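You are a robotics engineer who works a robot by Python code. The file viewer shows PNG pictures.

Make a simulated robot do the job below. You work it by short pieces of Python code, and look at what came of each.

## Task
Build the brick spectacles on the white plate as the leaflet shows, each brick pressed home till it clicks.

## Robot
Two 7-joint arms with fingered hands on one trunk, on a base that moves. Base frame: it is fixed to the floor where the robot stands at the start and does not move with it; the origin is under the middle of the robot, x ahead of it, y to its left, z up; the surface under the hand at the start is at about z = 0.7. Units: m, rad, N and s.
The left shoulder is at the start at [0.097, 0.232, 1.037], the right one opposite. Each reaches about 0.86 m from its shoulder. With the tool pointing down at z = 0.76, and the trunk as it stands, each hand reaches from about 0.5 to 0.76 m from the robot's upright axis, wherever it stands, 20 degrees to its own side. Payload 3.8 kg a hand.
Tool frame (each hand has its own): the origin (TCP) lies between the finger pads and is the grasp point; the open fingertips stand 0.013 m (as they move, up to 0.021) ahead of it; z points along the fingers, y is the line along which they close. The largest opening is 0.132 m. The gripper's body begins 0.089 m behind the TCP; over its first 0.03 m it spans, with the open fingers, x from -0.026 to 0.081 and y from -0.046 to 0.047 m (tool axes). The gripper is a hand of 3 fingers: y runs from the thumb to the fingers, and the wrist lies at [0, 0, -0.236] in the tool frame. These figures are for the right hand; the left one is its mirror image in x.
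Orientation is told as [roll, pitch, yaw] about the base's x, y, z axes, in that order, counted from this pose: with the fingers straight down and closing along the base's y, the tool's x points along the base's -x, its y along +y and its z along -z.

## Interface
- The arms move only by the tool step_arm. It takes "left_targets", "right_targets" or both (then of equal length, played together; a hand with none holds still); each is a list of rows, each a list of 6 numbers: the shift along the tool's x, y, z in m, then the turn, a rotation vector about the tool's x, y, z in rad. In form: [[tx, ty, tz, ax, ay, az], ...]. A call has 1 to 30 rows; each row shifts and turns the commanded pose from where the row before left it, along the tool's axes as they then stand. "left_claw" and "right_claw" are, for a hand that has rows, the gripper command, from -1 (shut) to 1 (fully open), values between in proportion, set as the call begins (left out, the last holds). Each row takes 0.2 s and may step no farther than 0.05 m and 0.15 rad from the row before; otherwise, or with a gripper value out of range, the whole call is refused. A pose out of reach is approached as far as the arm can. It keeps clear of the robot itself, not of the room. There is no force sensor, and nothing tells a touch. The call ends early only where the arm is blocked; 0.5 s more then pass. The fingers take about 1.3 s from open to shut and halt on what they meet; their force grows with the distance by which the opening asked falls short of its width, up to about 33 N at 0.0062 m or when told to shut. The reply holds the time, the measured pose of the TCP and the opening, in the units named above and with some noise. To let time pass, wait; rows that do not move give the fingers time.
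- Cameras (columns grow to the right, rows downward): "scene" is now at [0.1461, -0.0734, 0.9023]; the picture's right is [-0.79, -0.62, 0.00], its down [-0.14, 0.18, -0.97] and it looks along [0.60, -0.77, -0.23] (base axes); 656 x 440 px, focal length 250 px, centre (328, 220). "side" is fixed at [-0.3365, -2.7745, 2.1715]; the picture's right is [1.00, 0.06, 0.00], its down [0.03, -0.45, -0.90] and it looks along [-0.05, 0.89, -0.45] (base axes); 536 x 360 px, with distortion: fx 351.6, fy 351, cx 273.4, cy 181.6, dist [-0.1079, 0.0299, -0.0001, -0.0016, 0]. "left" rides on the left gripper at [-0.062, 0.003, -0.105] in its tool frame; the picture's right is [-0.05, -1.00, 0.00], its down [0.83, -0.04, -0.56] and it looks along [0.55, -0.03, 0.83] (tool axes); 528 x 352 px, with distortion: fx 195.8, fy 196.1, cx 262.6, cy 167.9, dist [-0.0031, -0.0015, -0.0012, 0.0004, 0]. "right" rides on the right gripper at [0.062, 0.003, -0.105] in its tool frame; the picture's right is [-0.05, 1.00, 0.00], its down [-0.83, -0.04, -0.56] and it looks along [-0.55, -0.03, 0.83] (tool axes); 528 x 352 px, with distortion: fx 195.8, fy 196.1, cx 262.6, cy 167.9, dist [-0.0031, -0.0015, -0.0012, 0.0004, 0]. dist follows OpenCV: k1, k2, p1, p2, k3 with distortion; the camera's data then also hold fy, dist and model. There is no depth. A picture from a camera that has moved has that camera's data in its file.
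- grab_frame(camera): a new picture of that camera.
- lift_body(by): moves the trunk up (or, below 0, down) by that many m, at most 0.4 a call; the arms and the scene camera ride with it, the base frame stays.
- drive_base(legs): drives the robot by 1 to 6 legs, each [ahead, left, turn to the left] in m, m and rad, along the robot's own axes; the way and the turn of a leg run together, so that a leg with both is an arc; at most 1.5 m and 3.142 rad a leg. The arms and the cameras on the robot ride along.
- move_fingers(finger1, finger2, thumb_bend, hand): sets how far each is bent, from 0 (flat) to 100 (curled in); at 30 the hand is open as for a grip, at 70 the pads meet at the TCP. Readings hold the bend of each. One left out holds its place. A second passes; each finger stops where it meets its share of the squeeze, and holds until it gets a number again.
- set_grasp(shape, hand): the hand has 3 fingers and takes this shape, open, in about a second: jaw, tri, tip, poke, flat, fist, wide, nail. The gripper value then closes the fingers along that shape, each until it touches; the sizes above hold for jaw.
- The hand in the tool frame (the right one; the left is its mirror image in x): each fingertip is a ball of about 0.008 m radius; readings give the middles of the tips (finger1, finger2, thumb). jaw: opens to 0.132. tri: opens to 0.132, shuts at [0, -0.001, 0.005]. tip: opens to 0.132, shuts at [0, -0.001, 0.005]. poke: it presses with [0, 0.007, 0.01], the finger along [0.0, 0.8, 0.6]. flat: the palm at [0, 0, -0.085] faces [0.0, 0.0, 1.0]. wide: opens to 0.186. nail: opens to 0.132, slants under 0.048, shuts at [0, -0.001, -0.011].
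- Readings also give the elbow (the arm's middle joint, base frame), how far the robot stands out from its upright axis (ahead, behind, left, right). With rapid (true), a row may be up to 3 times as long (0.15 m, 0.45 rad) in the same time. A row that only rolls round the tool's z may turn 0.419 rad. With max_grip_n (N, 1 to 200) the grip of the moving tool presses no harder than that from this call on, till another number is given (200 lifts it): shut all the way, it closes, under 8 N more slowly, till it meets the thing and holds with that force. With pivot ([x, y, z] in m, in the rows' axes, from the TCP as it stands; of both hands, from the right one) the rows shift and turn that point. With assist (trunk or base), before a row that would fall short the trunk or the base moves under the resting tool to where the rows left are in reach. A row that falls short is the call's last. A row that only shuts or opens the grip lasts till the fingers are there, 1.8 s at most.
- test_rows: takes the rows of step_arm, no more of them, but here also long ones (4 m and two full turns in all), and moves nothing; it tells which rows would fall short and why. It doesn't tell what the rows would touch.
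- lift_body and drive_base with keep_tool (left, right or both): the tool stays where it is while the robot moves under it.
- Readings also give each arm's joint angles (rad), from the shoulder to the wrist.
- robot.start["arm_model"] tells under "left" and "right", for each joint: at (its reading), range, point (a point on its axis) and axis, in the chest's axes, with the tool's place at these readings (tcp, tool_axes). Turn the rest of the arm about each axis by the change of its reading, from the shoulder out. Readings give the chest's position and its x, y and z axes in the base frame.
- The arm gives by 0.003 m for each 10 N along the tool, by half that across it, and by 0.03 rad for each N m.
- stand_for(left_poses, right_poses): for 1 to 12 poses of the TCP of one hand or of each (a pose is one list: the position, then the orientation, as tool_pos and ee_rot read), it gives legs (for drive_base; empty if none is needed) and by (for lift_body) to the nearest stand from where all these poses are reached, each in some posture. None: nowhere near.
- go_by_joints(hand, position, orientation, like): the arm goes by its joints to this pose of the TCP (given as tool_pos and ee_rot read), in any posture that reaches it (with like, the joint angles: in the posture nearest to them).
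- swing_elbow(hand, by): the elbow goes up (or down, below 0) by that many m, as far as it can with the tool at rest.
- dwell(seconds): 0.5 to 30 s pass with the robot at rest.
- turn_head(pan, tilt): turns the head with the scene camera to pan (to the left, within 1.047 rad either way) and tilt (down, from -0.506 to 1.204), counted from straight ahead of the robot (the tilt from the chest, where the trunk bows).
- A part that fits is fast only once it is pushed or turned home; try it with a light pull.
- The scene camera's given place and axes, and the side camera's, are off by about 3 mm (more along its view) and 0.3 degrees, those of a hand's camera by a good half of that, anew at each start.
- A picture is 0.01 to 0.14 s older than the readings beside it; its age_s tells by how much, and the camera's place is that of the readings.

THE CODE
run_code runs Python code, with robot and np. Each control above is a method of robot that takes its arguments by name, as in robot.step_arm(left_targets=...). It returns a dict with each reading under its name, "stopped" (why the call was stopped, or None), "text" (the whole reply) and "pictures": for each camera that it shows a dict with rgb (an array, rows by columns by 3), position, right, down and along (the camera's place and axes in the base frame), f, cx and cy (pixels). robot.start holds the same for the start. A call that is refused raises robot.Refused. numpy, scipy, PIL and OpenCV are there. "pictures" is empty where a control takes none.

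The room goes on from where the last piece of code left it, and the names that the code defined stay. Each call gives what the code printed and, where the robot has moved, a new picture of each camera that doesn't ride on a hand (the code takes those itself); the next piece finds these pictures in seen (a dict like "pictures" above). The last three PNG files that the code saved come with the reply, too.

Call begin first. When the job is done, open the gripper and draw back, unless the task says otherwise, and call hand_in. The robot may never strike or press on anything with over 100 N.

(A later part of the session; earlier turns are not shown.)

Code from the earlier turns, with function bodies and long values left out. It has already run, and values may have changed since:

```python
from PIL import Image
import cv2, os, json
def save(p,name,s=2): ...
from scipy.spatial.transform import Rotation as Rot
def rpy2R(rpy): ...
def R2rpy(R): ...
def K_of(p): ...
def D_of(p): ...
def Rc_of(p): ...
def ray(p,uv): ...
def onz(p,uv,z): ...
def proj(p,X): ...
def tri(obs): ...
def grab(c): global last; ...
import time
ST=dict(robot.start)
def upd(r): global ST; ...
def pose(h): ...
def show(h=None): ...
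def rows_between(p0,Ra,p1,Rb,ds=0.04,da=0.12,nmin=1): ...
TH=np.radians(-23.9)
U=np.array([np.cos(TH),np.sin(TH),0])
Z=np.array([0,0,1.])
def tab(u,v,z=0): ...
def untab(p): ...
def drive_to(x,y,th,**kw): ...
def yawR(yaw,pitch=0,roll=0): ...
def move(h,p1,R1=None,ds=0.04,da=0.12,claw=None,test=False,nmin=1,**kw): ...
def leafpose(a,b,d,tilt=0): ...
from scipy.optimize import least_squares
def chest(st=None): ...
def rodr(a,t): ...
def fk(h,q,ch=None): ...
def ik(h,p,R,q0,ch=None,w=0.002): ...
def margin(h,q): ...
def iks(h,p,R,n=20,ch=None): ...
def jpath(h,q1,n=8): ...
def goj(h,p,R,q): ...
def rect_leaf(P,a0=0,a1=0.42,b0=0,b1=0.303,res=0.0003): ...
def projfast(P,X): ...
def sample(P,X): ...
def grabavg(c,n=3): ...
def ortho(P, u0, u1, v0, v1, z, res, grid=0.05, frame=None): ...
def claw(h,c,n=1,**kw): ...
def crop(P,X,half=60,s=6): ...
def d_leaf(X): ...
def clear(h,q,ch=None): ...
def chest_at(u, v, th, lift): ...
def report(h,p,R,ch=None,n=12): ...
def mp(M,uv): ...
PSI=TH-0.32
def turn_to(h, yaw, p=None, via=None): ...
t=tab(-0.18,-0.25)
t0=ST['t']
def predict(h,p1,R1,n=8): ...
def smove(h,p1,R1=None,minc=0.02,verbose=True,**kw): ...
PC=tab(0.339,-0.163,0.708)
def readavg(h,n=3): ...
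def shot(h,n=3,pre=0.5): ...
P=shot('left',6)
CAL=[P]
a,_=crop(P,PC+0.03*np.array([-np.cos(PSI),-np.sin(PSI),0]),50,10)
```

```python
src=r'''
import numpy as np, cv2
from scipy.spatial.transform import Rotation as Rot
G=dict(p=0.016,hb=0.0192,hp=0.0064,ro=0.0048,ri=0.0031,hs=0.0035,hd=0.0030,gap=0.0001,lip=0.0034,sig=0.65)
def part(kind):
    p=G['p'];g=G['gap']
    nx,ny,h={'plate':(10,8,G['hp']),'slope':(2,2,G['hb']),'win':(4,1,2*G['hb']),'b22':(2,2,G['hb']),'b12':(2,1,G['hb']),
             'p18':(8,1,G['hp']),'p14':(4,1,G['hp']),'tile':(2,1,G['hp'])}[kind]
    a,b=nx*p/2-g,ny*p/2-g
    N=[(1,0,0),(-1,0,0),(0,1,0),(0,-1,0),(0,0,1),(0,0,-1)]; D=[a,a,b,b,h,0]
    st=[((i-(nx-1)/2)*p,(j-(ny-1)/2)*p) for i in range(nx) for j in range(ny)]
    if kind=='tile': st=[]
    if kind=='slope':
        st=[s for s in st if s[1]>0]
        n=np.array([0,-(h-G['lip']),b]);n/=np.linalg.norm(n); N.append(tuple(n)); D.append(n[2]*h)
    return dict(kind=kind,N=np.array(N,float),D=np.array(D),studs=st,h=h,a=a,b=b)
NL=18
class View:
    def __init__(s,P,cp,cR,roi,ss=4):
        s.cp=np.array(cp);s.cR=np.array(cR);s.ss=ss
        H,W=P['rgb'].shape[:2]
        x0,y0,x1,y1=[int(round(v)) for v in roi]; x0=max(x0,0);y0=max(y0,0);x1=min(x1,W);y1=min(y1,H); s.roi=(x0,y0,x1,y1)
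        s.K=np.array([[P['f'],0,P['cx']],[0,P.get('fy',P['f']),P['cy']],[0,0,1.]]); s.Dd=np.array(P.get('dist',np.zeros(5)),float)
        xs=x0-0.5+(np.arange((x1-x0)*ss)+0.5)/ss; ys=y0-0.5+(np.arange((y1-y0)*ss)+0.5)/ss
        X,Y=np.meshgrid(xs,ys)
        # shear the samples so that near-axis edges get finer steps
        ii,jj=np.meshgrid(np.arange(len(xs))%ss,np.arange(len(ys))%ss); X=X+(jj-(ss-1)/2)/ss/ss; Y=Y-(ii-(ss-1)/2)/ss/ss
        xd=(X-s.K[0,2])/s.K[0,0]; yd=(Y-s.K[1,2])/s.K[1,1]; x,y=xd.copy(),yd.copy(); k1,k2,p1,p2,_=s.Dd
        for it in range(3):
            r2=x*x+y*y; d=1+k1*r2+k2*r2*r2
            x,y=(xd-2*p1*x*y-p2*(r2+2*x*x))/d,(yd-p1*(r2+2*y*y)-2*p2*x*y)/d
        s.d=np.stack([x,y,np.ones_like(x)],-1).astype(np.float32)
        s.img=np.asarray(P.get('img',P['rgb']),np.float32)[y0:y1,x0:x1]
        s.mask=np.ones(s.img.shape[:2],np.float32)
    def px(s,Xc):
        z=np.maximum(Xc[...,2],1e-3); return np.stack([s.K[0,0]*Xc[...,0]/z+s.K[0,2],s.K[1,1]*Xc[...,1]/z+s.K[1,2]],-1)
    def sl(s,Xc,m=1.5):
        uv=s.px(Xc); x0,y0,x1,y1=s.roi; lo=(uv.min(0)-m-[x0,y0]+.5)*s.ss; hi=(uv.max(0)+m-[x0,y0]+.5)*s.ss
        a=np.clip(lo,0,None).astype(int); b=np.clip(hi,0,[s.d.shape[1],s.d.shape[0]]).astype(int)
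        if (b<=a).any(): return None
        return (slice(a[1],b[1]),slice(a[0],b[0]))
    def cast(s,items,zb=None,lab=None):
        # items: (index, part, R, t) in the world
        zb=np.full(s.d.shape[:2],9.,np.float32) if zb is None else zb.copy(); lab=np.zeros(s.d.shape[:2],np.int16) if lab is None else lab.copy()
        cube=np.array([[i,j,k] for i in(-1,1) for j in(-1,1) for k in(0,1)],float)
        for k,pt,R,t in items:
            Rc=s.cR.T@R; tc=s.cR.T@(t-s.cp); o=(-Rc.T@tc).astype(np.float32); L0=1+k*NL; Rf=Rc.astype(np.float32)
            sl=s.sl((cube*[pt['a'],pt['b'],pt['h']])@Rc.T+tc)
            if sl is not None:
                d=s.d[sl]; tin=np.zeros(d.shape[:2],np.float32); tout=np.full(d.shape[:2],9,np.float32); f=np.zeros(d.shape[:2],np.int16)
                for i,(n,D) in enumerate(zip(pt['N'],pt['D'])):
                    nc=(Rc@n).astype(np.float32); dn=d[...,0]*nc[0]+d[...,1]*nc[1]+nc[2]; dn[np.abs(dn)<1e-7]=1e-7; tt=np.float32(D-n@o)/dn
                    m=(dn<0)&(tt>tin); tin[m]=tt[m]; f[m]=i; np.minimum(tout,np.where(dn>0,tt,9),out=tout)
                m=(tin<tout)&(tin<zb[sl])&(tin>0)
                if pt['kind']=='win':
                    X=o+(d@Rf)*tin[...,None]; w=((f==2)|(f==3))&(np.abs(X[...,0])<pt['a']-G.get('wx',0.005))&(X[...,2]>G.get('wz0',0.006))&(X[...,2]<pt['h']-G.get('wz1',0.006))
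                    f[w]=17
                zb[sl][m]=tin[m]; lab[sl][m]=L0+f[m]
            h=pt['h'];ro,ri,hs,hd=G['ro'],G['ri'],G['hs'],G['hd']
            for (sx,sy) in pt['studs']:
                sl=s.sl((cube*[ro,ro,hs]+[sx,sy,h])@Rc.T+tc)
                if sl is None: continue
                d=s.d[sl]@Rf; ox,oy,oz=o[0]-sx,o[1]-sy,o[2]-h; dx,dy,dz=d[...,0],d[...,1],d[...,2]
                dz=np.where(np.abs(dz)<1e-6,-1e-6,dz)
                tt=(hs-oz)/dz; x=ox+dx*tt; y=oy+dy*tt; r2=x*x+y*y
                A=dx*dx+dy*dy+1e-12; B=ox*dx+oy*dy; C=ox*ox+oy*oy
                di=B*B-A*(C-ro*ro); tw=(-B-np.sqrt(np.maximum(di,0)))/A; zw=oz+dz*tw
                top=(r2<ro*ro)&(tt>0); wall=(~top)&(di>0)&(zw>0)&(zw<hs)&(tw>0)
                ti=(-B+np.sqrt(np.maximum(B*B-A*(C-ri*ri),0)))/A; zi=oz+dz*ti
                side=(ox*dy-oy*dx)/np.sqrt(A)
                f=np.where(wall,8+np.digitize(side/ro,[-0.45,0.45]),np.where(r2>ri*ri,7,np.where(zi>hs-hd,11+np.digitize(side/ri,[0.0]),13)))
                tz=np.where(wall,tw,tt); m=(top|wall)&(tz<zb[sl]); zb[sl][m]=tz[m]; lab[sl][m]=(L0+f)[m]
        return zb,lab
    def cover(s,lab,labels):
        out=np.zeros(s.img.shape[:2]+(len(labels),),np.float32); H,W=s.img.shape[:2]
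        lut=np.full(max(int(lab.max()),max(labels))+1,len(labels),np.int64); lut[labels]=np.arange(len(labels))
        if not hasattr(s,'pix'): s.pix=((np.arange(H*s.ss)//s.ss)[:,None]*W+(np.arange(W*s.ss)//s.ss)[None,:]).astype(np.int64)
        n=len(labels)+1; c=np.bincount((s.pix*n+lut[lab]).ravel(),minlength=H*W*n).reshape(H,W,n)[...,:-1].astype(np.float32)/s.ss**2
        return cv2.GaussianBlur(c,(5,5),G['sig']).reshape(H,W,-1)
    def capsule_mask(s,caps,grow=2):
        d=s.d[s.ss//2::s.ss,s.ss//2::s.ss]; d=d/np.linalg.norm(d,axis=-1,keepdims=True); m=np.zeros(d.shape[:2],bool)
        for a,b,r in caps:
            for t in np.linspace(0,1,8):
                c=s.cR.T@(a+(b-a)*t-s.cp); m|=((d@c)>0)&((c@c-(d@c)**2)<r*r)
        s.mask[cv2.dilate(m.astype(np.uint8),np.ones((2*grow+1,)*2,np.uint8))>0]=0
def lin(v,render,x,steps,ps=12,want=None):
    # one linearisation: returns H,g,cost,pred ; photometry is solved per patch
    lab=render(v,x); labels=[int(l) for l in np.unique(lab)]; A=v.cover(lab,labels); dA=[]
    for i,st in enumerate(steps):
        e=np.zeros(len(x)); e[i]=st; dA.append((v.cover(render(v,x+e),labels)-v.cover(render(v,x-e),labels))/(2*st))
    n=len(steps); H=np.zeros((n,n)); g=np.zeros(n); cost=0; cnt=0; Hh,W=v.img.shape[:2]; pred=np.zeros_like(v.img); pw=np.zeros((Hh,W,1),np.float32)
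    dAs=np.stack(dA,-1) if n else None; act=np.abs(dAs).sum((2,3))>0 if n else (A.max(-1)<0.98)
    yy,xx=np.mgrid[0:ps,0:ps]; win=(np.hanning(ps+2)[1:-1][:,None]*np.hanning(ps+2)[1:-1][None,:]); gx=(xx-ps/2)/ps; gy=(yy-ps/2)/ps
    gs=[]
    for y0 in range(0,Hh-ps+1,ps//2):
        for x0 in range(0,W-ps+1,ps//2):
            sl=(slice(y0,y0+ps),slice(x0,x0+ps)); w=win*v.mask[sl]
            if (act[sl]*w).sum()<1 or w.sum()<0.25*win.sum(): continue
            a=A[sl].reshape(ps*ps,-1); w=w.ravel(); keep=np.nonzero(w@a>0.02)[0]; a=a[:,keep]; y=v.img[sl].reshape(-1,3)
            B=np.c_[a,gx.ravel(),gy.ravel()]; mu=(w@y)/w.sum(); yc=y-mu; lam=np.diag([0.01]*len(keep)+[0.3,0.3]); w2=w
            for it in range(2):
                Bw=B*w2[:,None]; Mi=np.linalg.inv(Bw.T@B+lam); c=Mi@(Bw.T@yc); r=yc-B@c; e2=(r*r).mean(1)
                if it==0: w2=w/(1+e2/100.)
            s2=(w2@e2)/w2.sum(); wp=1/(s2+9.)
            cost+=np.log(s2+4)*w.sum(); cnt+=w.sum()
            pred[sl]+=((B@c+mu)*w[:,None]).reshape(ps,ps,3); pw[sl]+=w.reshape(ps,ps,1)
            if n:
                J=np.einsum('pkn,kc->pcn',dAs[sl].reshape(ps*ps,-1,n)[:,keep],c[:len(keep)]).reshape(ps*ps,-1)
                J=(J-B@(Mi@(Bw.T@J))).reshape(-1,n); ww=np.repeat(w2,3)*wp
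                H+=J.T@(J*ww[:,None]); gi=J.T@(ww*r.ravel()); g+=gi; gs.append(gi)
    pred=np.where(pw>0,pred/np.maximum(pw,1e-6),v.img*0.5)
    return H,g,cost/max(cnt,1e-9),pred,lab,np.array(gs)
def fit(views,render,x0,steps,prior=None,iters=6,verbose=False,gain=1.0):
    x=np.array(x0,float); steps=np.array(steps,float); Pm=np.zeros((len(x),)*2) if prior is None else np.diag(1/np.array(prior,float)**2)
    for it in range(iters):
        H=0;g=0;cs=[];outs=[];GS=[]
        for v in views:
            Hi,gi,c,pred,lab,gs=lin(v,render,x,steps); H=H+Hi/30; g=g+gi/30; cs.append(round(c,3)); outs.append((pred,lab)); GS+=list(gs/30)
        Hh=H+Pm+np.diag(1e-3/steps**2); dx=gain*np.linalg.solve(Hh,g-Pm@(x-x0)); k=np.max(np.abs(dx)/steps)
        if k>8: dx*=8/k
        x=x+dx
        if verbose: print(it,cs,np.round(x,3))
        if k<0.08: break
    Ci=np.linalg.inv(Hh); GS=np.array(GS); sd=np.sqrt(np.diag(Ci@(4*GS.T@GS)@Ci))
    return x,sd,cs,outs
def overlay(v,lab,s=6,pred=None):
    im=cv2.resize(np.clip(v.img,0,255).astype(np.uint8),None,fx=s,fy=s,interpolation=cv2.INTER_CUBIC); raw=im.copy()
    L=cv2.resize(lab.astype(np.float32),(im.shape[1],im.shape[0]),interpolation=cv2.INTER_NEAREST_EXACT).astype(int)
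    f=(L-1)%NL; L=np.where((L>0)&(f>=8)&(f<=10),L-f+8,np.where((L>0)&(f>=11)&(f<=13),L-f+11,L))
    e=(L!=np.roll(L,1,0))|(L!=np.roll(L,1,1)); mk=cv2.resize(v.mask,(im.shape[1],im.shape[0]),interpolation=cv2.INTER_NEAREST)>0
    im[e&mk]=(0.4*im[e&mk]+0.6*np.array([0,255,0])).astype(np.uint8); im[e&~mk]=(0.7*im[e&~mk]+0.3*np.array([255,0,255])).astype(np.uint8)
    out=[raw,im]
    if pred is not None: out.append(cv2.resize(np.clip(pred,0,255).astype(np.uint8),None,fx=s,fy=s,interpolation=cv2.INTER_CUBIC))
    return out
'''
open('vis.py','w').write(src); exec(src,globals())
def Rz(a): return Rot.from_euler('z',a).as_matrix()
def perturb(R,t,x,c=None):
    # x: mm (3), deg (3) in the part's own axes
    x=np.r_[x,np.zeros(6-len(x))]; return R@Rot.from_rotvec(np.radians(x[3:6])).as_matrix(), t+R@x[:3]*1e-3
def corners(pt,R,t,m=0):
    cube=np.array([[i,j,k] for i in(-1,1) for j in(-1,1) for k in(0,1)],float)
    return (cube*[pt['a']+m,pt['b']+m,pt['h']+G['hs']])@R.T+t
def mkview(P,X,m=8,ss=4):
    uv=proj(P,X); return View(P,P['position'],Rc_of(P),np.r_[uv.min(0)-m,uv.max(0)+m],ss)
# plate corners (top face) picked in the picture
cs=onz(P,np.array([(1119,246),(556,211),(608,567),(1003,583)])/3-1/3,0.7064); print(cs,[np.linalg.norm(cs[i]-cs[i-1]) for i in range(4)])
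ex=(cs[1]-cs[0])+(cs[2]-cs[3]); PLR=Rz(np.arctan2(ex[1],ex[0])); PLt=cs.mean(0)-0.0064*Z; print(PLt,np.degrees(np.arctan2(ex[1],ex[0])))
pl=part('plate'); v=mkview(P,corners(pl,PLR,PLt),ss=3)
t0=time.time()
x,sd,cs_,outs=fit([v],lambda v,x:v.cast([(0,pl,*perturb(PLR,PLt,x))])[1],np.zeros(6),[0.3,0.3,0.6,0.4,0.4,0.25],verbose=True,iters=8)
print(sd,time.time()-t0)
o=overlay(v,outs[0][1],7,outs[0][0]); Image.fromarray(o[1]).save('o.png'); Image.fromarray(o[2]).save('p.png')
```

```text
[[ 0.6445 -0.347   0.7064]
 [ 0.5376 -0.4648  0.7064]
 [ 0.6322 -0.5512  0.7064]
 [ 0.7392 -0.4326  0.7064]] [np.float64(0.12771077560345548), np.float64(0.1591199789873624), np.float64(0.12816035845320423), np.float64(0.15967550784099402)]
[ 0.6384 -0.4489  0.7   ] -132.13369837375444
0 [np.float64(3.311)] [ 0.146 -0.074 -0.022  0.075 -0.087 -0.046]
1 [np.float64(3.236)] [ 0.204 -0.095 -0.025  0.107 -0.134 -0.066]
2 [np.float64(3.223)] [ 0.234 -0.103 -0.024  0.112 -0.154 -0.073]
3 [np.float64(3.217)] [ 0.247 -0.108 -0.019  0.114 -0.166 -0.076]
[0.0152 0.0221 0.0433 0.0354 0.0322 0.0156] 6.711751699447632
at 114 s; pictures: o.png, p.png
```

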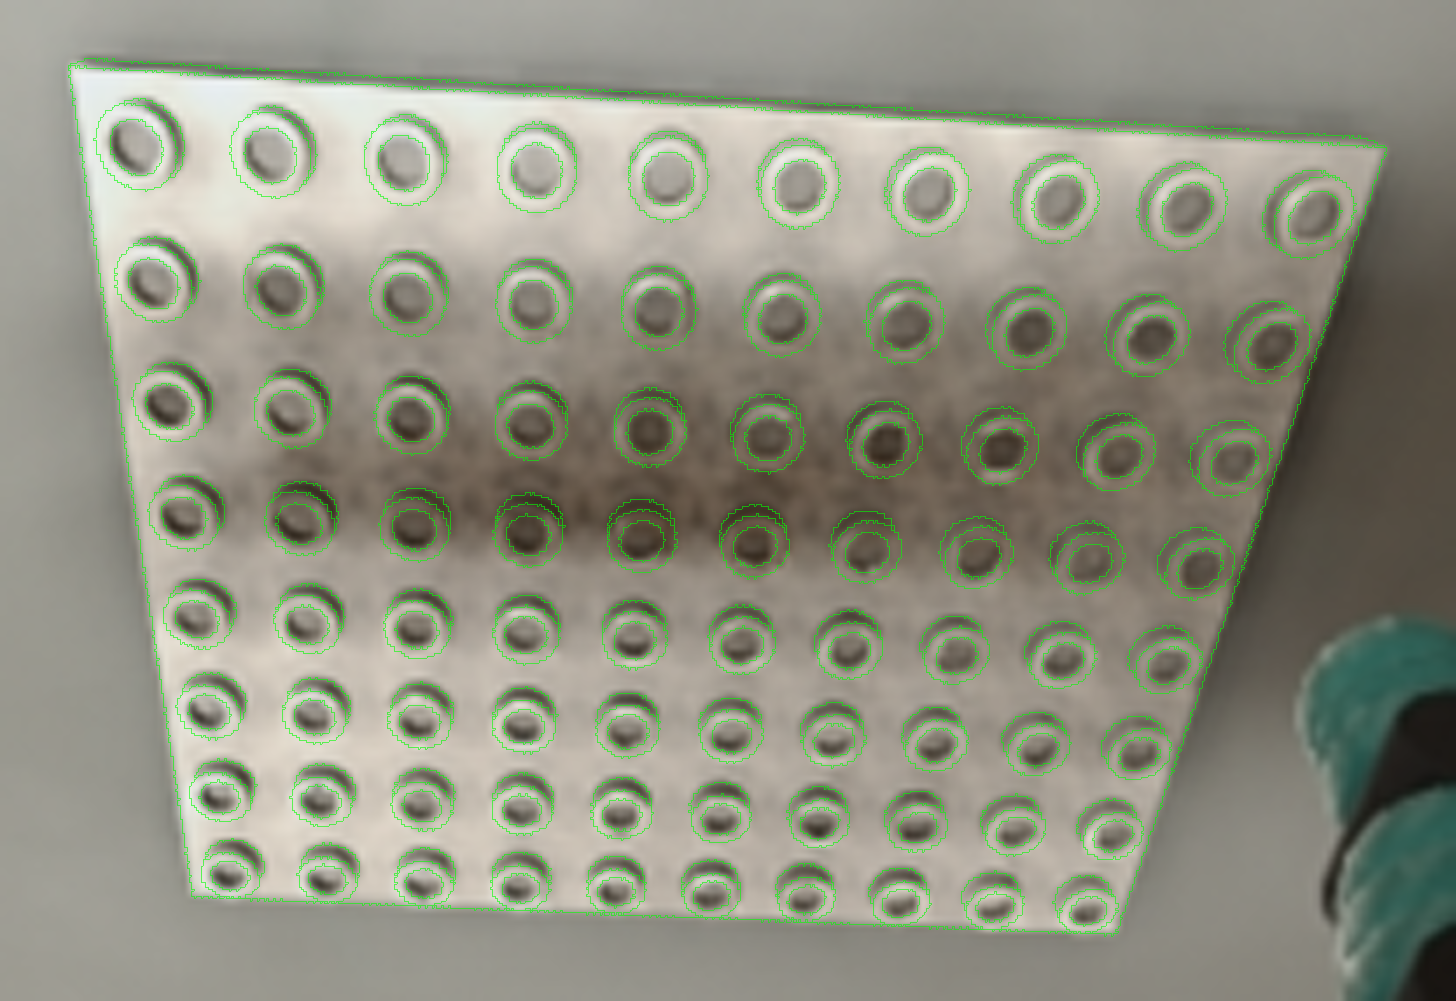

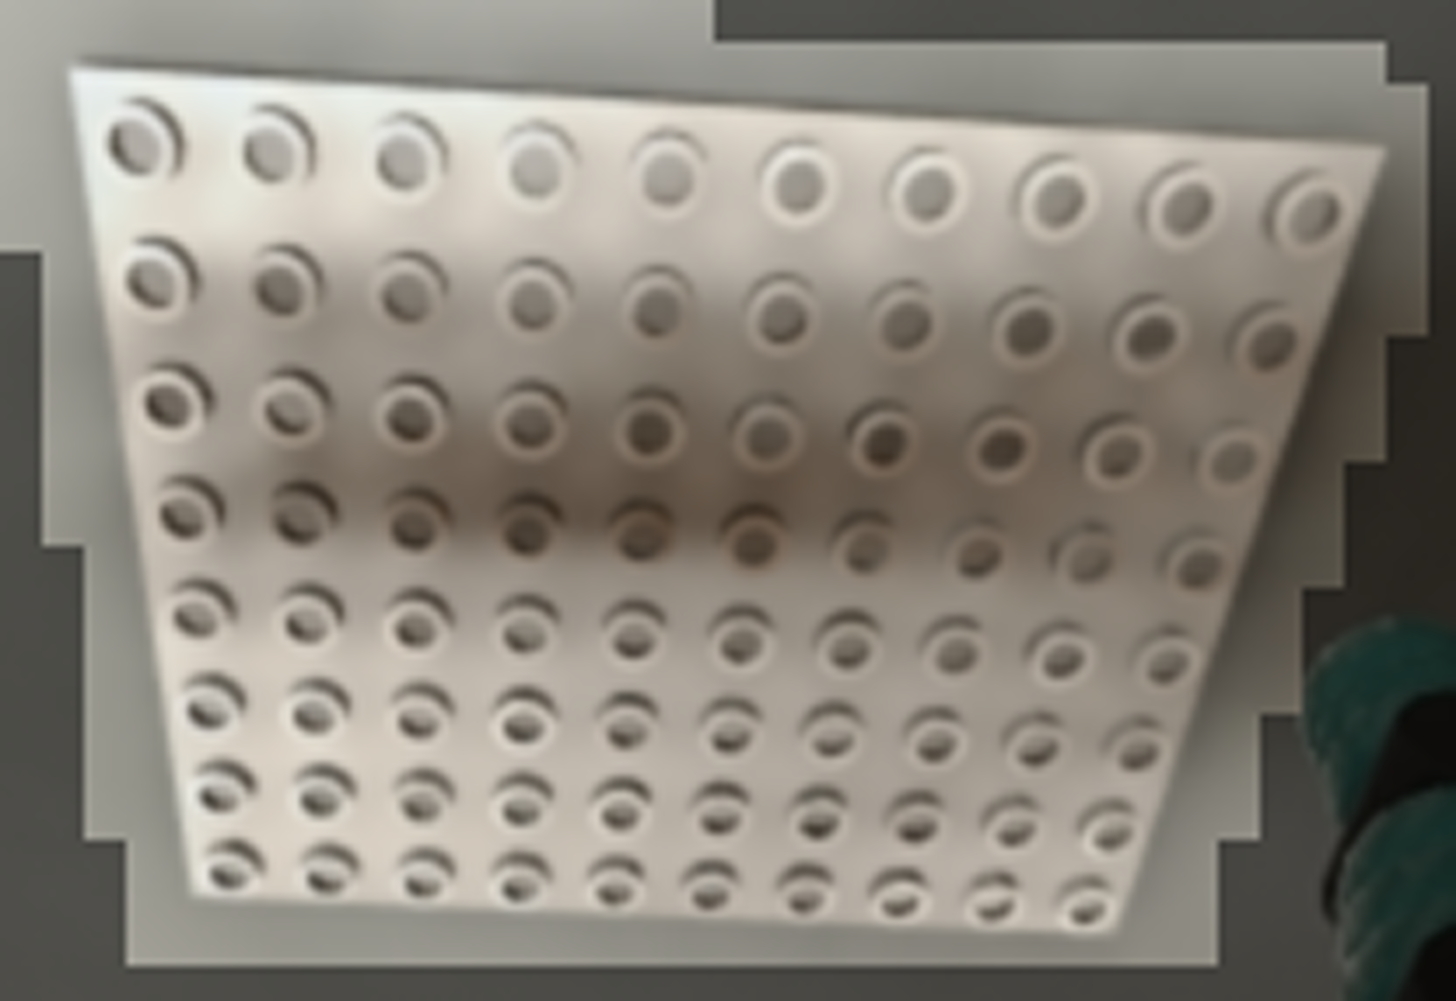

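```python
PLR,PLt=perturb(PLR,PLt,x); PSI=np.arctan2(PLR[1,1],PLR[0,1]); PLR=Rz(PSI-np.pi/2); PLt[2]=0.7; print(np.degrees(PSI),PLt)
def PLp(X,Y,Zz=0): return PLt+PLR@np.array([X,Y,Zz])
_move0=move
def move(h,p1,R1=None,test=False,settle=True,**kw):
    r=_move0(h,p1,R1,test=test,**kw)
    if not test and settle and not r['stopped']: upd(robot.dwell(seconds=0.5))
    return r
for (X,Y,Zz,yaw,tilt) in [(0,-0.02,0.05,np.pi,(0,0)),(0.01,0.01,0.06,np.pi,(0.0,0.25)),(0,0,0.12,np.pi,(0.15,0)),(0,0,0.055,0.75*np.pi,(0,0)),(0,0,0.05,np.pi/2,(0,0)),(0.02,0,0.06,np.pi/2,(0,0.2)),(0,0,0.12,np.pi/2,(-0.15,0)),(0,0,0.07,np.pi/4,(0,0)),(0,0,0.07,0,(0,0)),(0,0,0.09,0.6*np.pi,(0,0))]:
    R=yawR(PSI+yaw)@Rot.from_rotvec([tilt[0],tilt[1],0]).as_matrix()
    try: smove('left',PLp(X,Y,Zz),R,ds=0.02)
    except RuntimeError as e: print(e); continue
    CAL.append(shot('left',2,0))
ims=[c['rgb'] for c in CAL]; ims+=[ims[0]*0]*(12-len(ims))
Image.fromarray(np.vstack([np.hstack(ims[i*3:i*3+3]) for i in range(4)])).save('cal.png')
```

```text
-42.20923608971747 [ 0.6381 -0.449   0.7   ]
left at [ 0.3247 -0.1525  0.75  ] err mm [ 2.8 -0.4  0. ] rad 0.007 q [ 1.86  0.94 -1.37  1.78 -1.63  1.43  2.52] clr 0.086
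left at [ 0.3458 -0.1725  0.76  ] err mm [-1.5  0.4  0. ] rad 0.006 q [ 1.84  0.97 -1.36  1.92 -1.88  1.31  2.66] clr 0.085
left at [ 0.3389 -0.1597  0.821 ] err mm [-2.   0.7  1. ] rad 0.006 q [ 2.01  0.86 -1.35  1.72 -1.6   1.64  2.55] clr 0.093
left at [ 0.3431 -0.16    0.7528] err mm [ 1.7 -1.3 -2.2] rad 0.006 q [ 1.88  0.9  -1.37  1.69 -1.61  1.44  1.68] clr 0.086
left at [ 0.3398 -0.1582  0.7508] err mm [-0.5  1.7  0.8] rad 0.008 q [ 1.87  0.91 -1.37  1.7  -1.63  1.43  0.9 ] clr 0.104
left at [ 0.3358 -0.1801  0.7608] err mm [ 0.3 -1.9  0.8] rad 0.008 q [ 1.81  0.95 -1.28  1.7  -1.51  1.33  0.81] clr 0.087
left at [ 0.3405 -0.1601  0.8193] err mm [-0.6 -0.3 -0.7] rad 0.008 q [ 2.    0.86 -1.34  1.55 -1.41  1.63  0.82] clr 0.111
left at [ 0.3401 -0.16    0.7701] err mm [-1.  -0.1  0.1] rad 0.004 q [ 1.89  0.91 -1.34  1.71 -1.6   1.47  0.11] clr 0.122
left at [ 0.3408 -0.157   0.7699] err mm [ 0.9  2.4 -0.1] rad 0.006 q [ 1.9   0.92 -1.36  1.71 -1.6   1.46 -0.67] clr 0.104
left at [ 0.3405 -0.1607  0.7915] err mm [-0.9 -0.9  1.5] rad 0.006 q [ 1.93  0.92 -1.33  1.71 -1.57  1.49  1.21] clr 0.097
at 145 s; pictures: scene, side, cal.png
```

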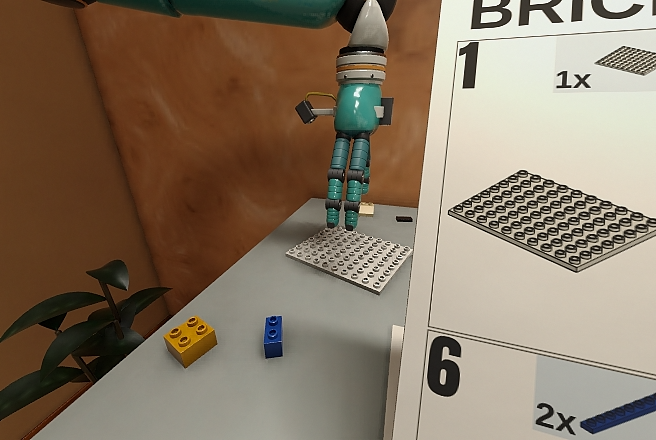

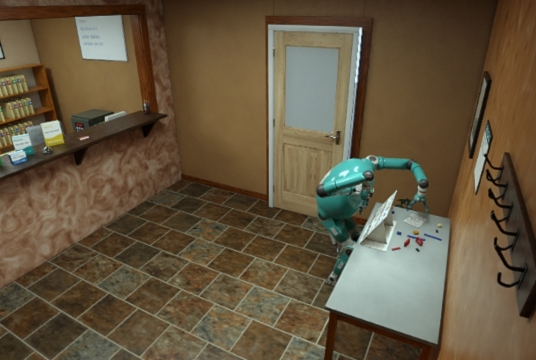

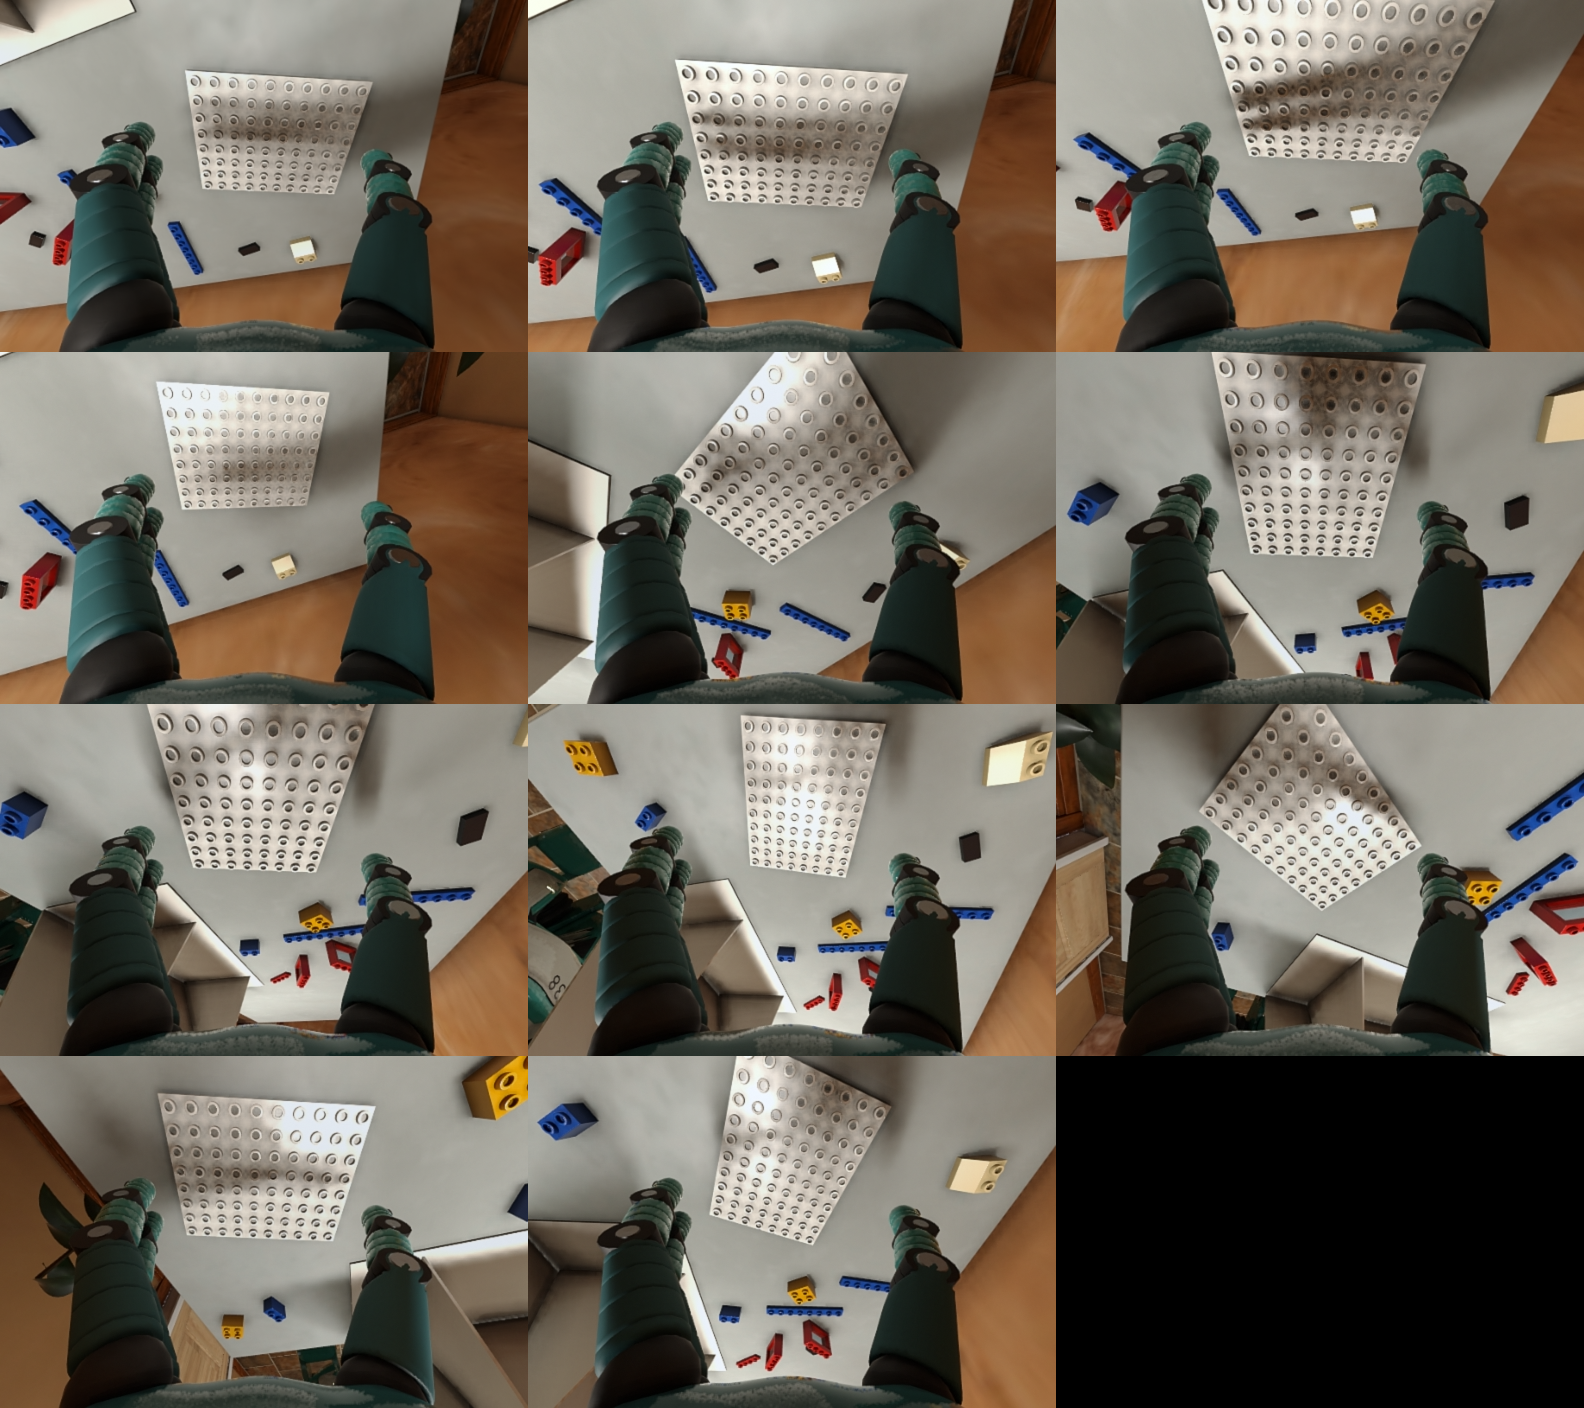

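```python
def fcaps(P):
    ft=P['ft']; caps=[]; R=P['tR']; p=P['tp']
    for i in range(3):
        sg=1 if i<2 else -1; a=ft[i]; w=P['w']
        if P.get('shape','jaw')=='jaw':
            k=np.clip((0.132-w)/0.116,0,1)
            b=a+([0,0.0+0.019*k,-0.024+0.009*k] if i<2 else [0,-0.0-0.011*k,-0.021+0.003*k])
            c=b+[0,sg*(0.012*k),-0.028]
        else:
            b=a+[0,sg*0.023,-0.007]; c=b+[0,sg*0.018,-0.025]
        d=np.array([a[0],sg*0.032,-0.09])
        W=lambda q:p+R@q
        caps+=[(W(a),W(b),0.0095),(W(b),W(b),0.0125),(W(b),W(c),0.0105),(W(c),W(c),0.014),(W(c),W(d),0.012)]
    return caps
def plate_fit(P,R0_,t0_,iters=8,ss=3):
    pl=part('plate'); v=mkview(P,corners(pl,R0_,t0_),ss=ss,m=10); v.capsule_mask(fcaps(P))
    x,sd,cs_,outs=fit([v],lambda v,x:v.cast([(0,pl,*perturb(R0_,t0_,x))])[1],np.zeros(6),[0.3,0.3,0.6,0.4,0.4,0.25],iters=iters,gain=1.5)
    return perturb(R0_,t0_,x),x,sd,cs_,v,outs
t0=time.time()
for P in CAL:
    T,x,sd,cs_,v,outs=plate_fit(P,PLR,PLt,12); P['T']=T; P['v']=v; print(np.round(x,2),np.round(sd,2),cs_)
print(time.time()-t0)
Image.fromarray(overlay(CAL[4]['v'],CAL[4]['v'].cast([(0,pl,*CAL[4]['T'])])[1],5)[1]).save('o.png')
```

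```text
[ 0.02 -0.02  0.03  0.08 -0.17  0.  ] [0.02 0.02 0.04 0.03 0.03 0.01] [np.float64(3.181)]
[ 0.47  0.31  0.08  0.05 -0.19  0.06] [0.01 0.01 0.03 0.02 0.02 0.01] [np.float64(3.27)]
[ 0.19  0.19  0.38  0.04 -0.3  -0.05] [0.01 0.01 0.02 0.02 0.02 0.01] [np.float64(3.293)]
[ 0.33 -1.2  -0.01 -0.14 -0.3  -0.03] [0.02 0.02 0.05 0.05 0.04 0.01] [np.float64(3.18)]
[ 0.14 -2.57  0.58 -0.75  1.2  -0.34] [0.02 0.02 0.05 0.05 0.04 0.02] [np.float64(3.532)]
[ 0.11 -2.67  1.65 -0.56  0.26 -0.36] [0.03 0.02 0.06 0.06 0.05 0.02] [np.float64(3.79)]
[ 0.4  -2.25  0.6   2.43 -0.11 -0.15] [0.03 0.02 0.06 0.06 0.05 0.02] [np.float64(3.999)]
[-0.07 -3.53  4.86 -0.24  0.19 -0.1 ] [0.02 0.02 0.06 0.07 0.06 0.02] [np.float64(3.732)]
[-0.14 -1.04 -1.1   0.1  -0.62 -0.18] [0.02 0.03 0.04 0.06 0.05 0.03] [np.float64(4.102)]
[-1.37  0.8   0.53 -0.04  0.83 -0.12] [0.02 0.02 0.03 0.04 0.04 0.02] [np.float64(3.785)]
[ 2.42 -1.89  0.33 -0.32 -0.22 -0.17] [0.02 0.01 0.04 0.04 0.03 0.01] [np.float64(3.395)]
206.1942217350006
at 145 s; pictures: o.png
```

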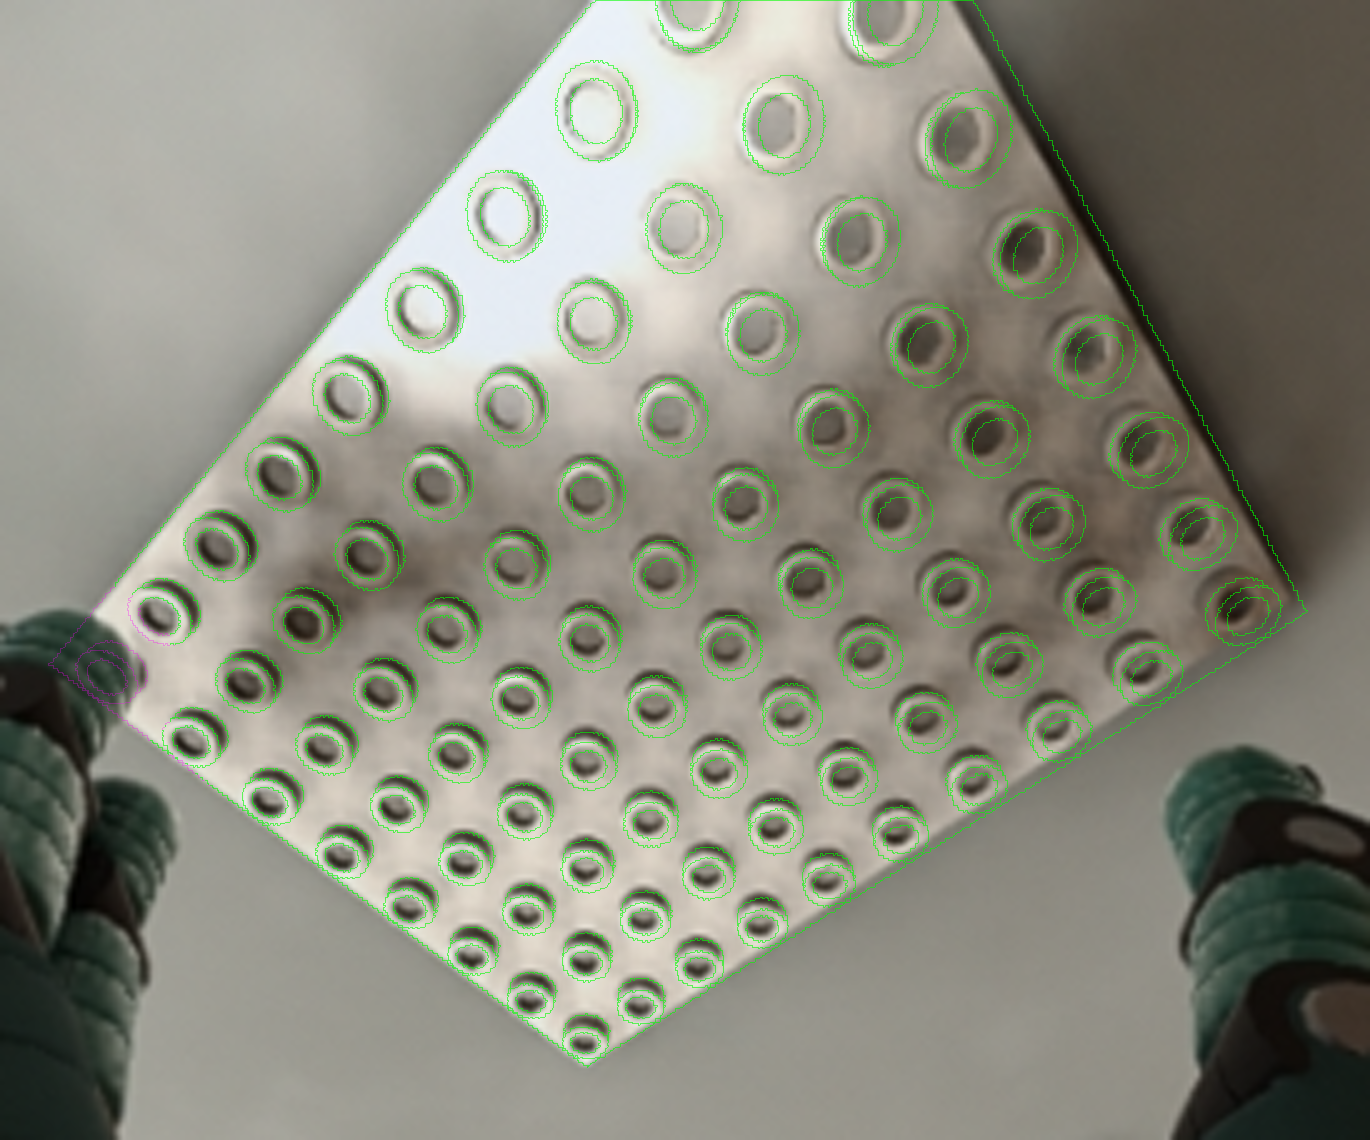

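```python
NOM=np.array([.5,.5,.5,.5,1,.5,.9,1.05,.6,.6,.6,.55,.55,.75,.5,.5,.5,.5])
def coarse_plate(P,R0_,t0_,others=(),sr=6):
    pl=part('plate'); v=mkview(P,corners(pl,R0_,t0_),ss=2,m=22); v.capsule_mask(fcaps(P))
    lab=v.cast([(0,pl,R0_,t0_)]+list(others))[1]; syn=np.where(lab>0,NOM[(lab-1)%NL],0.8).astype(np.float32)
    H,W=v.img.shape[:2]; syn=cv2.GaussianBlur(cv2.resize(syn,(W,H),interpolation=cv2.INTER_AREA),(5,5),0.65); g=np.log(v.img.mean(2)+20)
    oth=cv2.resize((lab>NL).astype(np.float32),(W,H),interpolation=cv2.INTER_AREA)>0
    hp=lambda a:a-cv2.GaussianBlur(a,(0,0),3); syn=hp(syn); g=hp(g.astype(np.float32))
    X=np.array([[sx,sy,pl['h']+0.003] for sx,sy in pl['studs']]); uv=proj(P,X@R0_.T+t0_); ob=[];im=[]
    for Xi,c in zip(X,uv):
        dist=np.linalg.norm(Xi@R0_.T+t0_-P['position']); r=int(max(5,round(0.0062*P['f']/dist)))
        x,y=int(round(c[0]))-v.roi[0],int(round(c[1]))-v.roi[1]
        if x-r-sr<0 or y-r-sr<0 or x+r+sr>=W or y+r+sr>=H or v.mask[y-r:y+r+1,x-r:x+r+1].min()==0 or oth[y-r:y+r+1,x-r:x+r+1].mean()>0.1: continue
        m=cv2.matchTemplate(g[y-r-sr:y+r+sr+1,x-r-sr:x+r+sr+1],syn[y-r:y+r+1,x-r:x+r+1],cv2.TM_CCOEFF_NORMED)
        j,i=np.unravel_index(m.argmax(),m.shape)
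        if m[j,i]<0.45 or min(i,j)==0 or max(i,j)==2*sr: continue
        sx=0.5*(m[j,i-1]-m[j,i+1])/(m[j,i-1]-2*m[j,i]+m[j,i+1]); sy=0.5*(m[j-1,i]-m[j+1,i])/(m[j-1,i]-2*m[j,i]+m[j+1,i])
        ob.append(Xi); im.append(c+[i-sr+sx,j-sr+sy])
    ob=np.array(ob); im=np.array(im)
    def f(x):
        R,t=perturb(R0_,t0_,x); return np.r_[(projfast(P,ob@R.T+t)-im).ravel(),x[3:5]*0.5,x[2]*0.1]
    s=least_squares(f,np.zeros(6),loss='soft_l1',f_scale=0.3)
    return perturb(R0_,t0_,s.x),s.x,len(ob),np.median(np.abs(s.fun))
t0=time.time()
for P in CAL:
    T,x,n,e=coarse_plate(P,PLR,PLt); T,x2,n,e=coarse_plate(P,*T,sr=3); print('c',np.round(x+x2,2),n,round(e,2))
    T,x,sd,cs_,v,outs=plate_fit(P,*T,3); P['T']=T; P['v']=v; print('   f',np.round(x,2),cs_)
print(time.time()-t0)
```

```text
c [ 0.13 -0.03  0.1   0.15 -0.21  0.03] 80 0.05
   f [-0.1   0.01 -0.08 -0.06  0.02 -0.04] [np.float64(3.181)]
c [ 0.61  0.15  0.27  0.03 -0.18  0.05] 78 0.05
   f [-0.1   0.11 -0.1  -0.04 -0.    0.02] [np.float64(3.27)]
c [ 0.36 -0.04  0.65  0.04 -0.3  -0.01] 74 0.07
   f [-0.1   0.17 -0.13 -0.11  0.03 -0.01] [np.float64(3.298)]
c [ 0.59 -1.52  0.92 -0.56 -0.45  0.03] 78 0.08
   f [-0.24  0.3  -0.81  0.29  0.17 -0.06] [np.float64(3.168)]
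c [ 0.95 -3.02 -1.51 -0.25 -0.11  0.14] 71 0.05
   f [-0.07  0.13 -0.11 -0.11 -0.03 -0.08] [np.float64(3.205)]
c [ 2.22 -4.03 -0.36 -0.19 -0.    0.01] 79 0.05
   f [ 0.03  0.05 -0.09 -0.04  0.02 -0.04] [np.float64(3.283)]
c [ 2.25 -3.69  0.94 -0.18  0.04 -0.08] 64 0.05
   f [ 0.05  0.03 -0.09 -0.01  0.05 -0.02] [np.float64(3.369)]
c [ 2.2  -5.    2.39 -0.02  0.55  0.06] 78 0.07
   f [ 0.08  0.01 -0.83 -0.09 -0.35 -0.08] [np.float64(3.421)]
c [ 0.13 -6.08  0.41 -0.15  0.21 -0.19] 78 0.07
   f [-0.   -0.07 -0.22  0.19 -0.02  0.07] [np.float64(3.352)]
Traceback (most recent call last):
  File "code28", line 26, in <module>
    T,x,n,e=coarse_plate(P,PLR,PLt); T,x2,n,e=coarse_plate(P,*T,sr=3); print('c',np.round(x+x2,2),n,round(e,2))
            ~~~~~~~~~~~~^^^^^^^^^^^
  File "code28", line 22, in coarse_plate
    s=least_squares(f,np.zeros(6),loss='soft_l1',f_scale=0.3)
  File "code28", line 21, in f
    R,t=perturb(R0_,t0_,x); return np.r_[(projfast(P,ob@R.T+t)-im).ravel(),x[3:5]*0.5,x[2]*0.1]
                                                     ~~^~~~
ValueError: matmul: Input operand 1 has a mismatch in its core dimension 0, with gufunc signature (n?,k),(k,m?)->(n?,m?) (size 3 is different from 0)
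at 145 s; pictures: none, as the robot has not moved
```

```python
HE={'left':(np.mean([P['tR'].T@(P['cp']-P['tp']) for P in CAL],0),Rot.from_matrix(np.array([P['tR'].T@P['cR'] for P in CAL])).mean().as_matrix())}
HE0=dict(HE)
def handeye(cal,h='left'):
    rel=[(Rc_of(P).T@P['T'][0],Rc_of(P).T@(P['T'][1]-P['position'])) for P in cal]
    def un(x): return HE0[h][0]+x[:3]*1e-3,HE0[h][1]@Rot.from_rotvec(np.radians(x[3:6])).as_matrix(),perturb(PLR,PLt,np.r_[x[6:9],0,0,x[9]])
    def f(x):
        ct,cR,(R,t)=un(x); out=[]
        for P,(Rr,tr) in zip(cal,rel):
            Rc=R@Rr.T; pc=t-Rc@tr; Rt=Rc@cR.T; pt=pc-Rt@ct
            out.append(np.r_[(pt-P['tp'])*1000/0.4,np.degrees(Rot.from_matrix(Rt@P['tR'].T).as_rotvec())/0.12])
        return np.concatenate(out)
    s=least_squares(f,np.zeros(10)); print(np.round(s.x,2),np.round(np.sqrt(np.diag(np.linalg.inv(s.jac.T@s.jac))),2)); print(np.round(s.fun.reshape(-1,6)*[.4,.4,.4,.12,.12,.12],2))
    return un(s.x)
def applyHE(P):
    ct,cR=HE[P['hand']]; P['position']=P['tp']+P['tR']@ct; P['right'],P['down'],P['along']=(P['tR']@cR).T; return P
ct,cR,(R_,t_)=handeye(CAL[:9]); HE['left']=(ct,cR)
for P in CAL[9:]:
    applyHE(P); T,x,n,e=coarse_plate(P,R_,t_); T,x2,n,e=coarse_plate(P,*T,sr=3); print('c',np.round(x+x2,2),n,round(e,2))
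    T,x,sd,cs_,v,outs=plate_fit(P,*T,3); P['T']=T; P['v']=v; print('   f',np.round(x,2),cs_)
ct,cR,(R_,t_)=handeye(CAL); print(ct,t_)
```

```text
[-3.26  0.1  -2.29 -0.1   0.28 -0.04 -0.91 -3.38  2.46  0.16] [0.21 0.43 1.15 0.04 0.18 0.24 0.18 0.19 1.15 0.29]
[[ 0.51  0.42  0.48  0.07  0.1   0.05]
 [-0.49  0.57  0.54 -0.07  0.07 -0.01]
 [-0.06 -0.35  0.1   0.05 -0.07  0.02]
 [ 0.38 -0.2  -0.73 -0.01 -0.08 -0.09]
 [-0.71  0.35  1.15  0.02  0.02  0.02]
 [-0.21 -1.24 -0.51 -0.08 -0.02  0.04]
 [-0.05  0.21 -0.45 -0.15 -0.07  0.09]
 [-0.04 -0.33 -0.65  0.12  0.05 -0.06]
 [ 0.67  0.56  0.06  0.12  0.01 -0.03]]
c [-0.36 -0.02  0.11 -0.02 -0.08  0.04] 77 0.06
   f [-0.08 -0.03 -0.13  0.11  0.03  0.03] [np.float64(3.233)]
c [ 0.16 -1.19  1.2  -0.12  0.31  0.12] 73 0.06
   f [-0.01  0.14 -0.41 -0.01 -0.26 -0.12] [np.float64(3.359)]
[-3.37  0.   -2.05 -0.12  0.3  -0.06 -1.01 -3.44  2.31  0.19] [0.17 0.4  1.11 0.04 0.17 0.23 0.15 0.15 1.11 0.29]
[[ 0.51  0.37  0.55  0.08  0.11  0.06]
 [-0.49  0.53  0.61 -0.06  0.08 -0.  ]
 [-0.09 -0.35  0.18  0.07 -0.06  0.03]
 [ 0.36 -0.26 -0.68 -0.   -0.07 -0.08]
 [-0.81  0.37  1.21  0.04  0.03  0.03]
 [-0.33 -1.1  -0.44 -0.06 -0.03  0.05]
 [-0.13  0.38 -0.37 -0.13 -0.08  0.1 ]
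 [-0.14 -0.21 -0.56  0.14  0.05 -0.05]
 [ 0.61  0.8   0.13  0.12 -0.01 -0.03]
 [-0.16 -0.21  0.08  0.09  0.02 -0.06]
 [ 0.66 -0.31 -0.71 -0.1  -0.06  0.01]]
[-0.0654  0.0033 -0.1072] [ 0.6363 -0.446   0.7023]
at 145 s; pictures: none, as the robot has not moved
```

```python
HE['left']=(ct,cR); PLR,PLt=R_,t_; PSI=np.arctan2(PLR[1,1],PLR[0,1]); print(np.degrees(PSI),PLt)
keys=['ro','ri','hs','hd','gap']; G0=dict(G)
for P in [CAL[1],CAL[5],CAL[2]]:
    v=P['v']; T=P['T']
    def rend(v,x):
        for k,d in zip(keys,x[6:]): G[k]=G0[k]+d*1e-3
        l=v.cast([(0,part('plate'),*perturb(*T,x[:6]))])[1]; G.update(G0); return l
    x,sd,cs_,outs=fit([v],rend,np.zeros(11),[0.3,0.3,0.6,0.4,0.4,0.25,0.2,0.2,0.4,0.4,0.2],iters=5,gain=1.4)
    print(np.round(x,2),cs_)
for sg in [0.55,0.65,0.75,0.85,1.0]:
    G['sig']=sg; print(sg,lin(v,rend if False else (lambda v,x:v.cast([(0,part('plate'),*T)])[1]),np.zeros(0),[])[2])
G.update(G0)
```

```text
-42.01766201504643 [ 0.6363 -0.446   0.7023]
[-0.02 -0.1  -0.26  0.13  0.02 -0.01 -0.23 -0.13  0.27 -0.27  0.13] [np.float64(3.155)]
[-0.12  0.01 -0.24  0.01 -0.1  -0.01 -0.2  -0.17  0.25 -0.33  0.16] [np.float64(3.136)]
[ 0.02 -0.12 -0.27  0.11  0.05 -0.01 -0.21 -0.15  0.4  -0.14  0.14] [np.float64(3.145)]
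0.55 3.353978674782956
0.65 3.361025966869907
0.75 3.3862063244836293
0.85 3.4303677563086987
1.0 3.4986317515857466
at 145 s; pictures: none, as the robot has not moved
```

```python
G.update(ro=0.0046,ri=0.00295,hs=0.0039,hd=0.0028,gap=0.00025,sig=0.6)
keys=['ro','ri','hs','hd','gap','hp']; G0=dict(G)
for P in [CAL[1],CAL[5],CAL[0]]:
    v=P['v']; T=P['T']
    def rend(v,x):
        for k,d in zip(keys,x[6:]): G[k]=G0[k]+d*1e-3
        xx=x[:6].copy(); xx[2]-=x[11]+0.3
        l=v.cast([(0,part('plate'),*perturb(*T,xx))])[1]; G.update(G0); return l
    x,sd,cs_,outs=fit([v],rend,np.zeros(12),[0.3,0.3,0.6,0.4,0.4,0.25,0.2,0.2,0.4,0.4,0.2,1.0],iters=7,gain=1.5)
    print(np.round(x,2),np.round(sd[6:],2),cs_)
```

```text
[-0.02 -0.1   0.04  0.12  0.03 -0.01  0.    0.   -0.05  0.1  -0.01 -0.05] [0.01 0.01 0.02 0.03 0.01 0.27] [np.float64(3.112)]
[-0.11  0.    0.    0.02 -0.09 -0.01  0.02 -0.03 -0.01  0.09 -0.01  1.4 ] [0.01 0.01 0.02 0.03 0.02 0.35] [np.float64(3.109)]
[ 0.02 -0.15  0.17  0.05  0.06 -0.01 -0.01  0.01 -0.1   0.06 -0.01 -0.36] [0.01 0.01 0.03 0.05 0.02 0.32] [np.float64(3.064)]
at 145 s; pictures: none, as the robot has not moved
```

```python
G.update(hs=0.00385,hd=0.0029,gap=0.00024); G0=dict(G)
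_shot0=shot
def shot(h,n=3,pre=0):
    P=_shot0(h,n,pre); P['shape']=ST[h+'_shape']
    return applyHE(P) if h in HE else P
smove('left',tab(0.33,-0.13,0.85),yawR(PSI+0.9*np.pi))
t=tab(-0.16,-0.34); t0=ST['t']
r=drive_to(t[0],t[1],TH,keep_tool='left'); print(untab(ST['robot x, y, heading'][:2]+[0]),ST['t']-t0)
upd(robot.lift_body(by=-0.02,keep_tool='left')); show()
for h in ['left','right']: print(untab(pose(h)[0]),clear(h,ST[h+'_joint angles']))
print(predict('left',tab(0.52,-0.158,0.717),yawR(TH+np.pi+0.08)))
```

```text
left at [ 0.3304 -0.1299  0.849 ] err mm [ 0.5 -0.1 -1. ] rad 0.006 q [ 2.02  1.05 -1.3   1.8  -1.46  1.57  2.15] clr 0.109
[-0.162  -0.3364  0.    ] 2.8000000000000114
left [0.6407, -0.4187, 0.8506] [0.0, 0.001, 2.098] w 0.1319 el [0.5942, -0.1225, 1.0749] q [1.984, 1.335, -1.234, 1.96, -1.407, 1.588, 2.039]
right [0.1121, -0.9104, 0.9943] [-0.008, 0.045, -0.418] w 0.0656 el [-0.1433, -0.8618, 1.1006] q [2.189, 2.562, -1.093, 2.258, 2.176, -2.005, -1.244]
t 151.0 base [0.1066, -0.4069, -0.419] chest [0.1546, -0.4311, 1.0241] trunk [-0.324, 0.158]
[ 0.3311 -0.1308  0.8506] {'upper': 0.199, 'fore': 0.176, 'hand': 0.138, 'cam': 0.149, 'fing': 0.107}
[ 0.047  -0.7945  0.9943] {'upper': 0.171, 'fore': 0.266, 'hand': 0.165, 'cam': 0.243, 'fing': 0.124}
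({'upper': 0.123, 'fore': 0.032, 'hand': 0.032, 'cam': 0.122, 'fing': 0.051}, np.float64(0.4399596527360077), np.float64(3.260181025617962e-06), array([ 1.9085,  0.7426, -1.356 ,  0.8677, -1.5635,  1.429 ,  2.1984]))
at 151 s; pictures: scene, side
```

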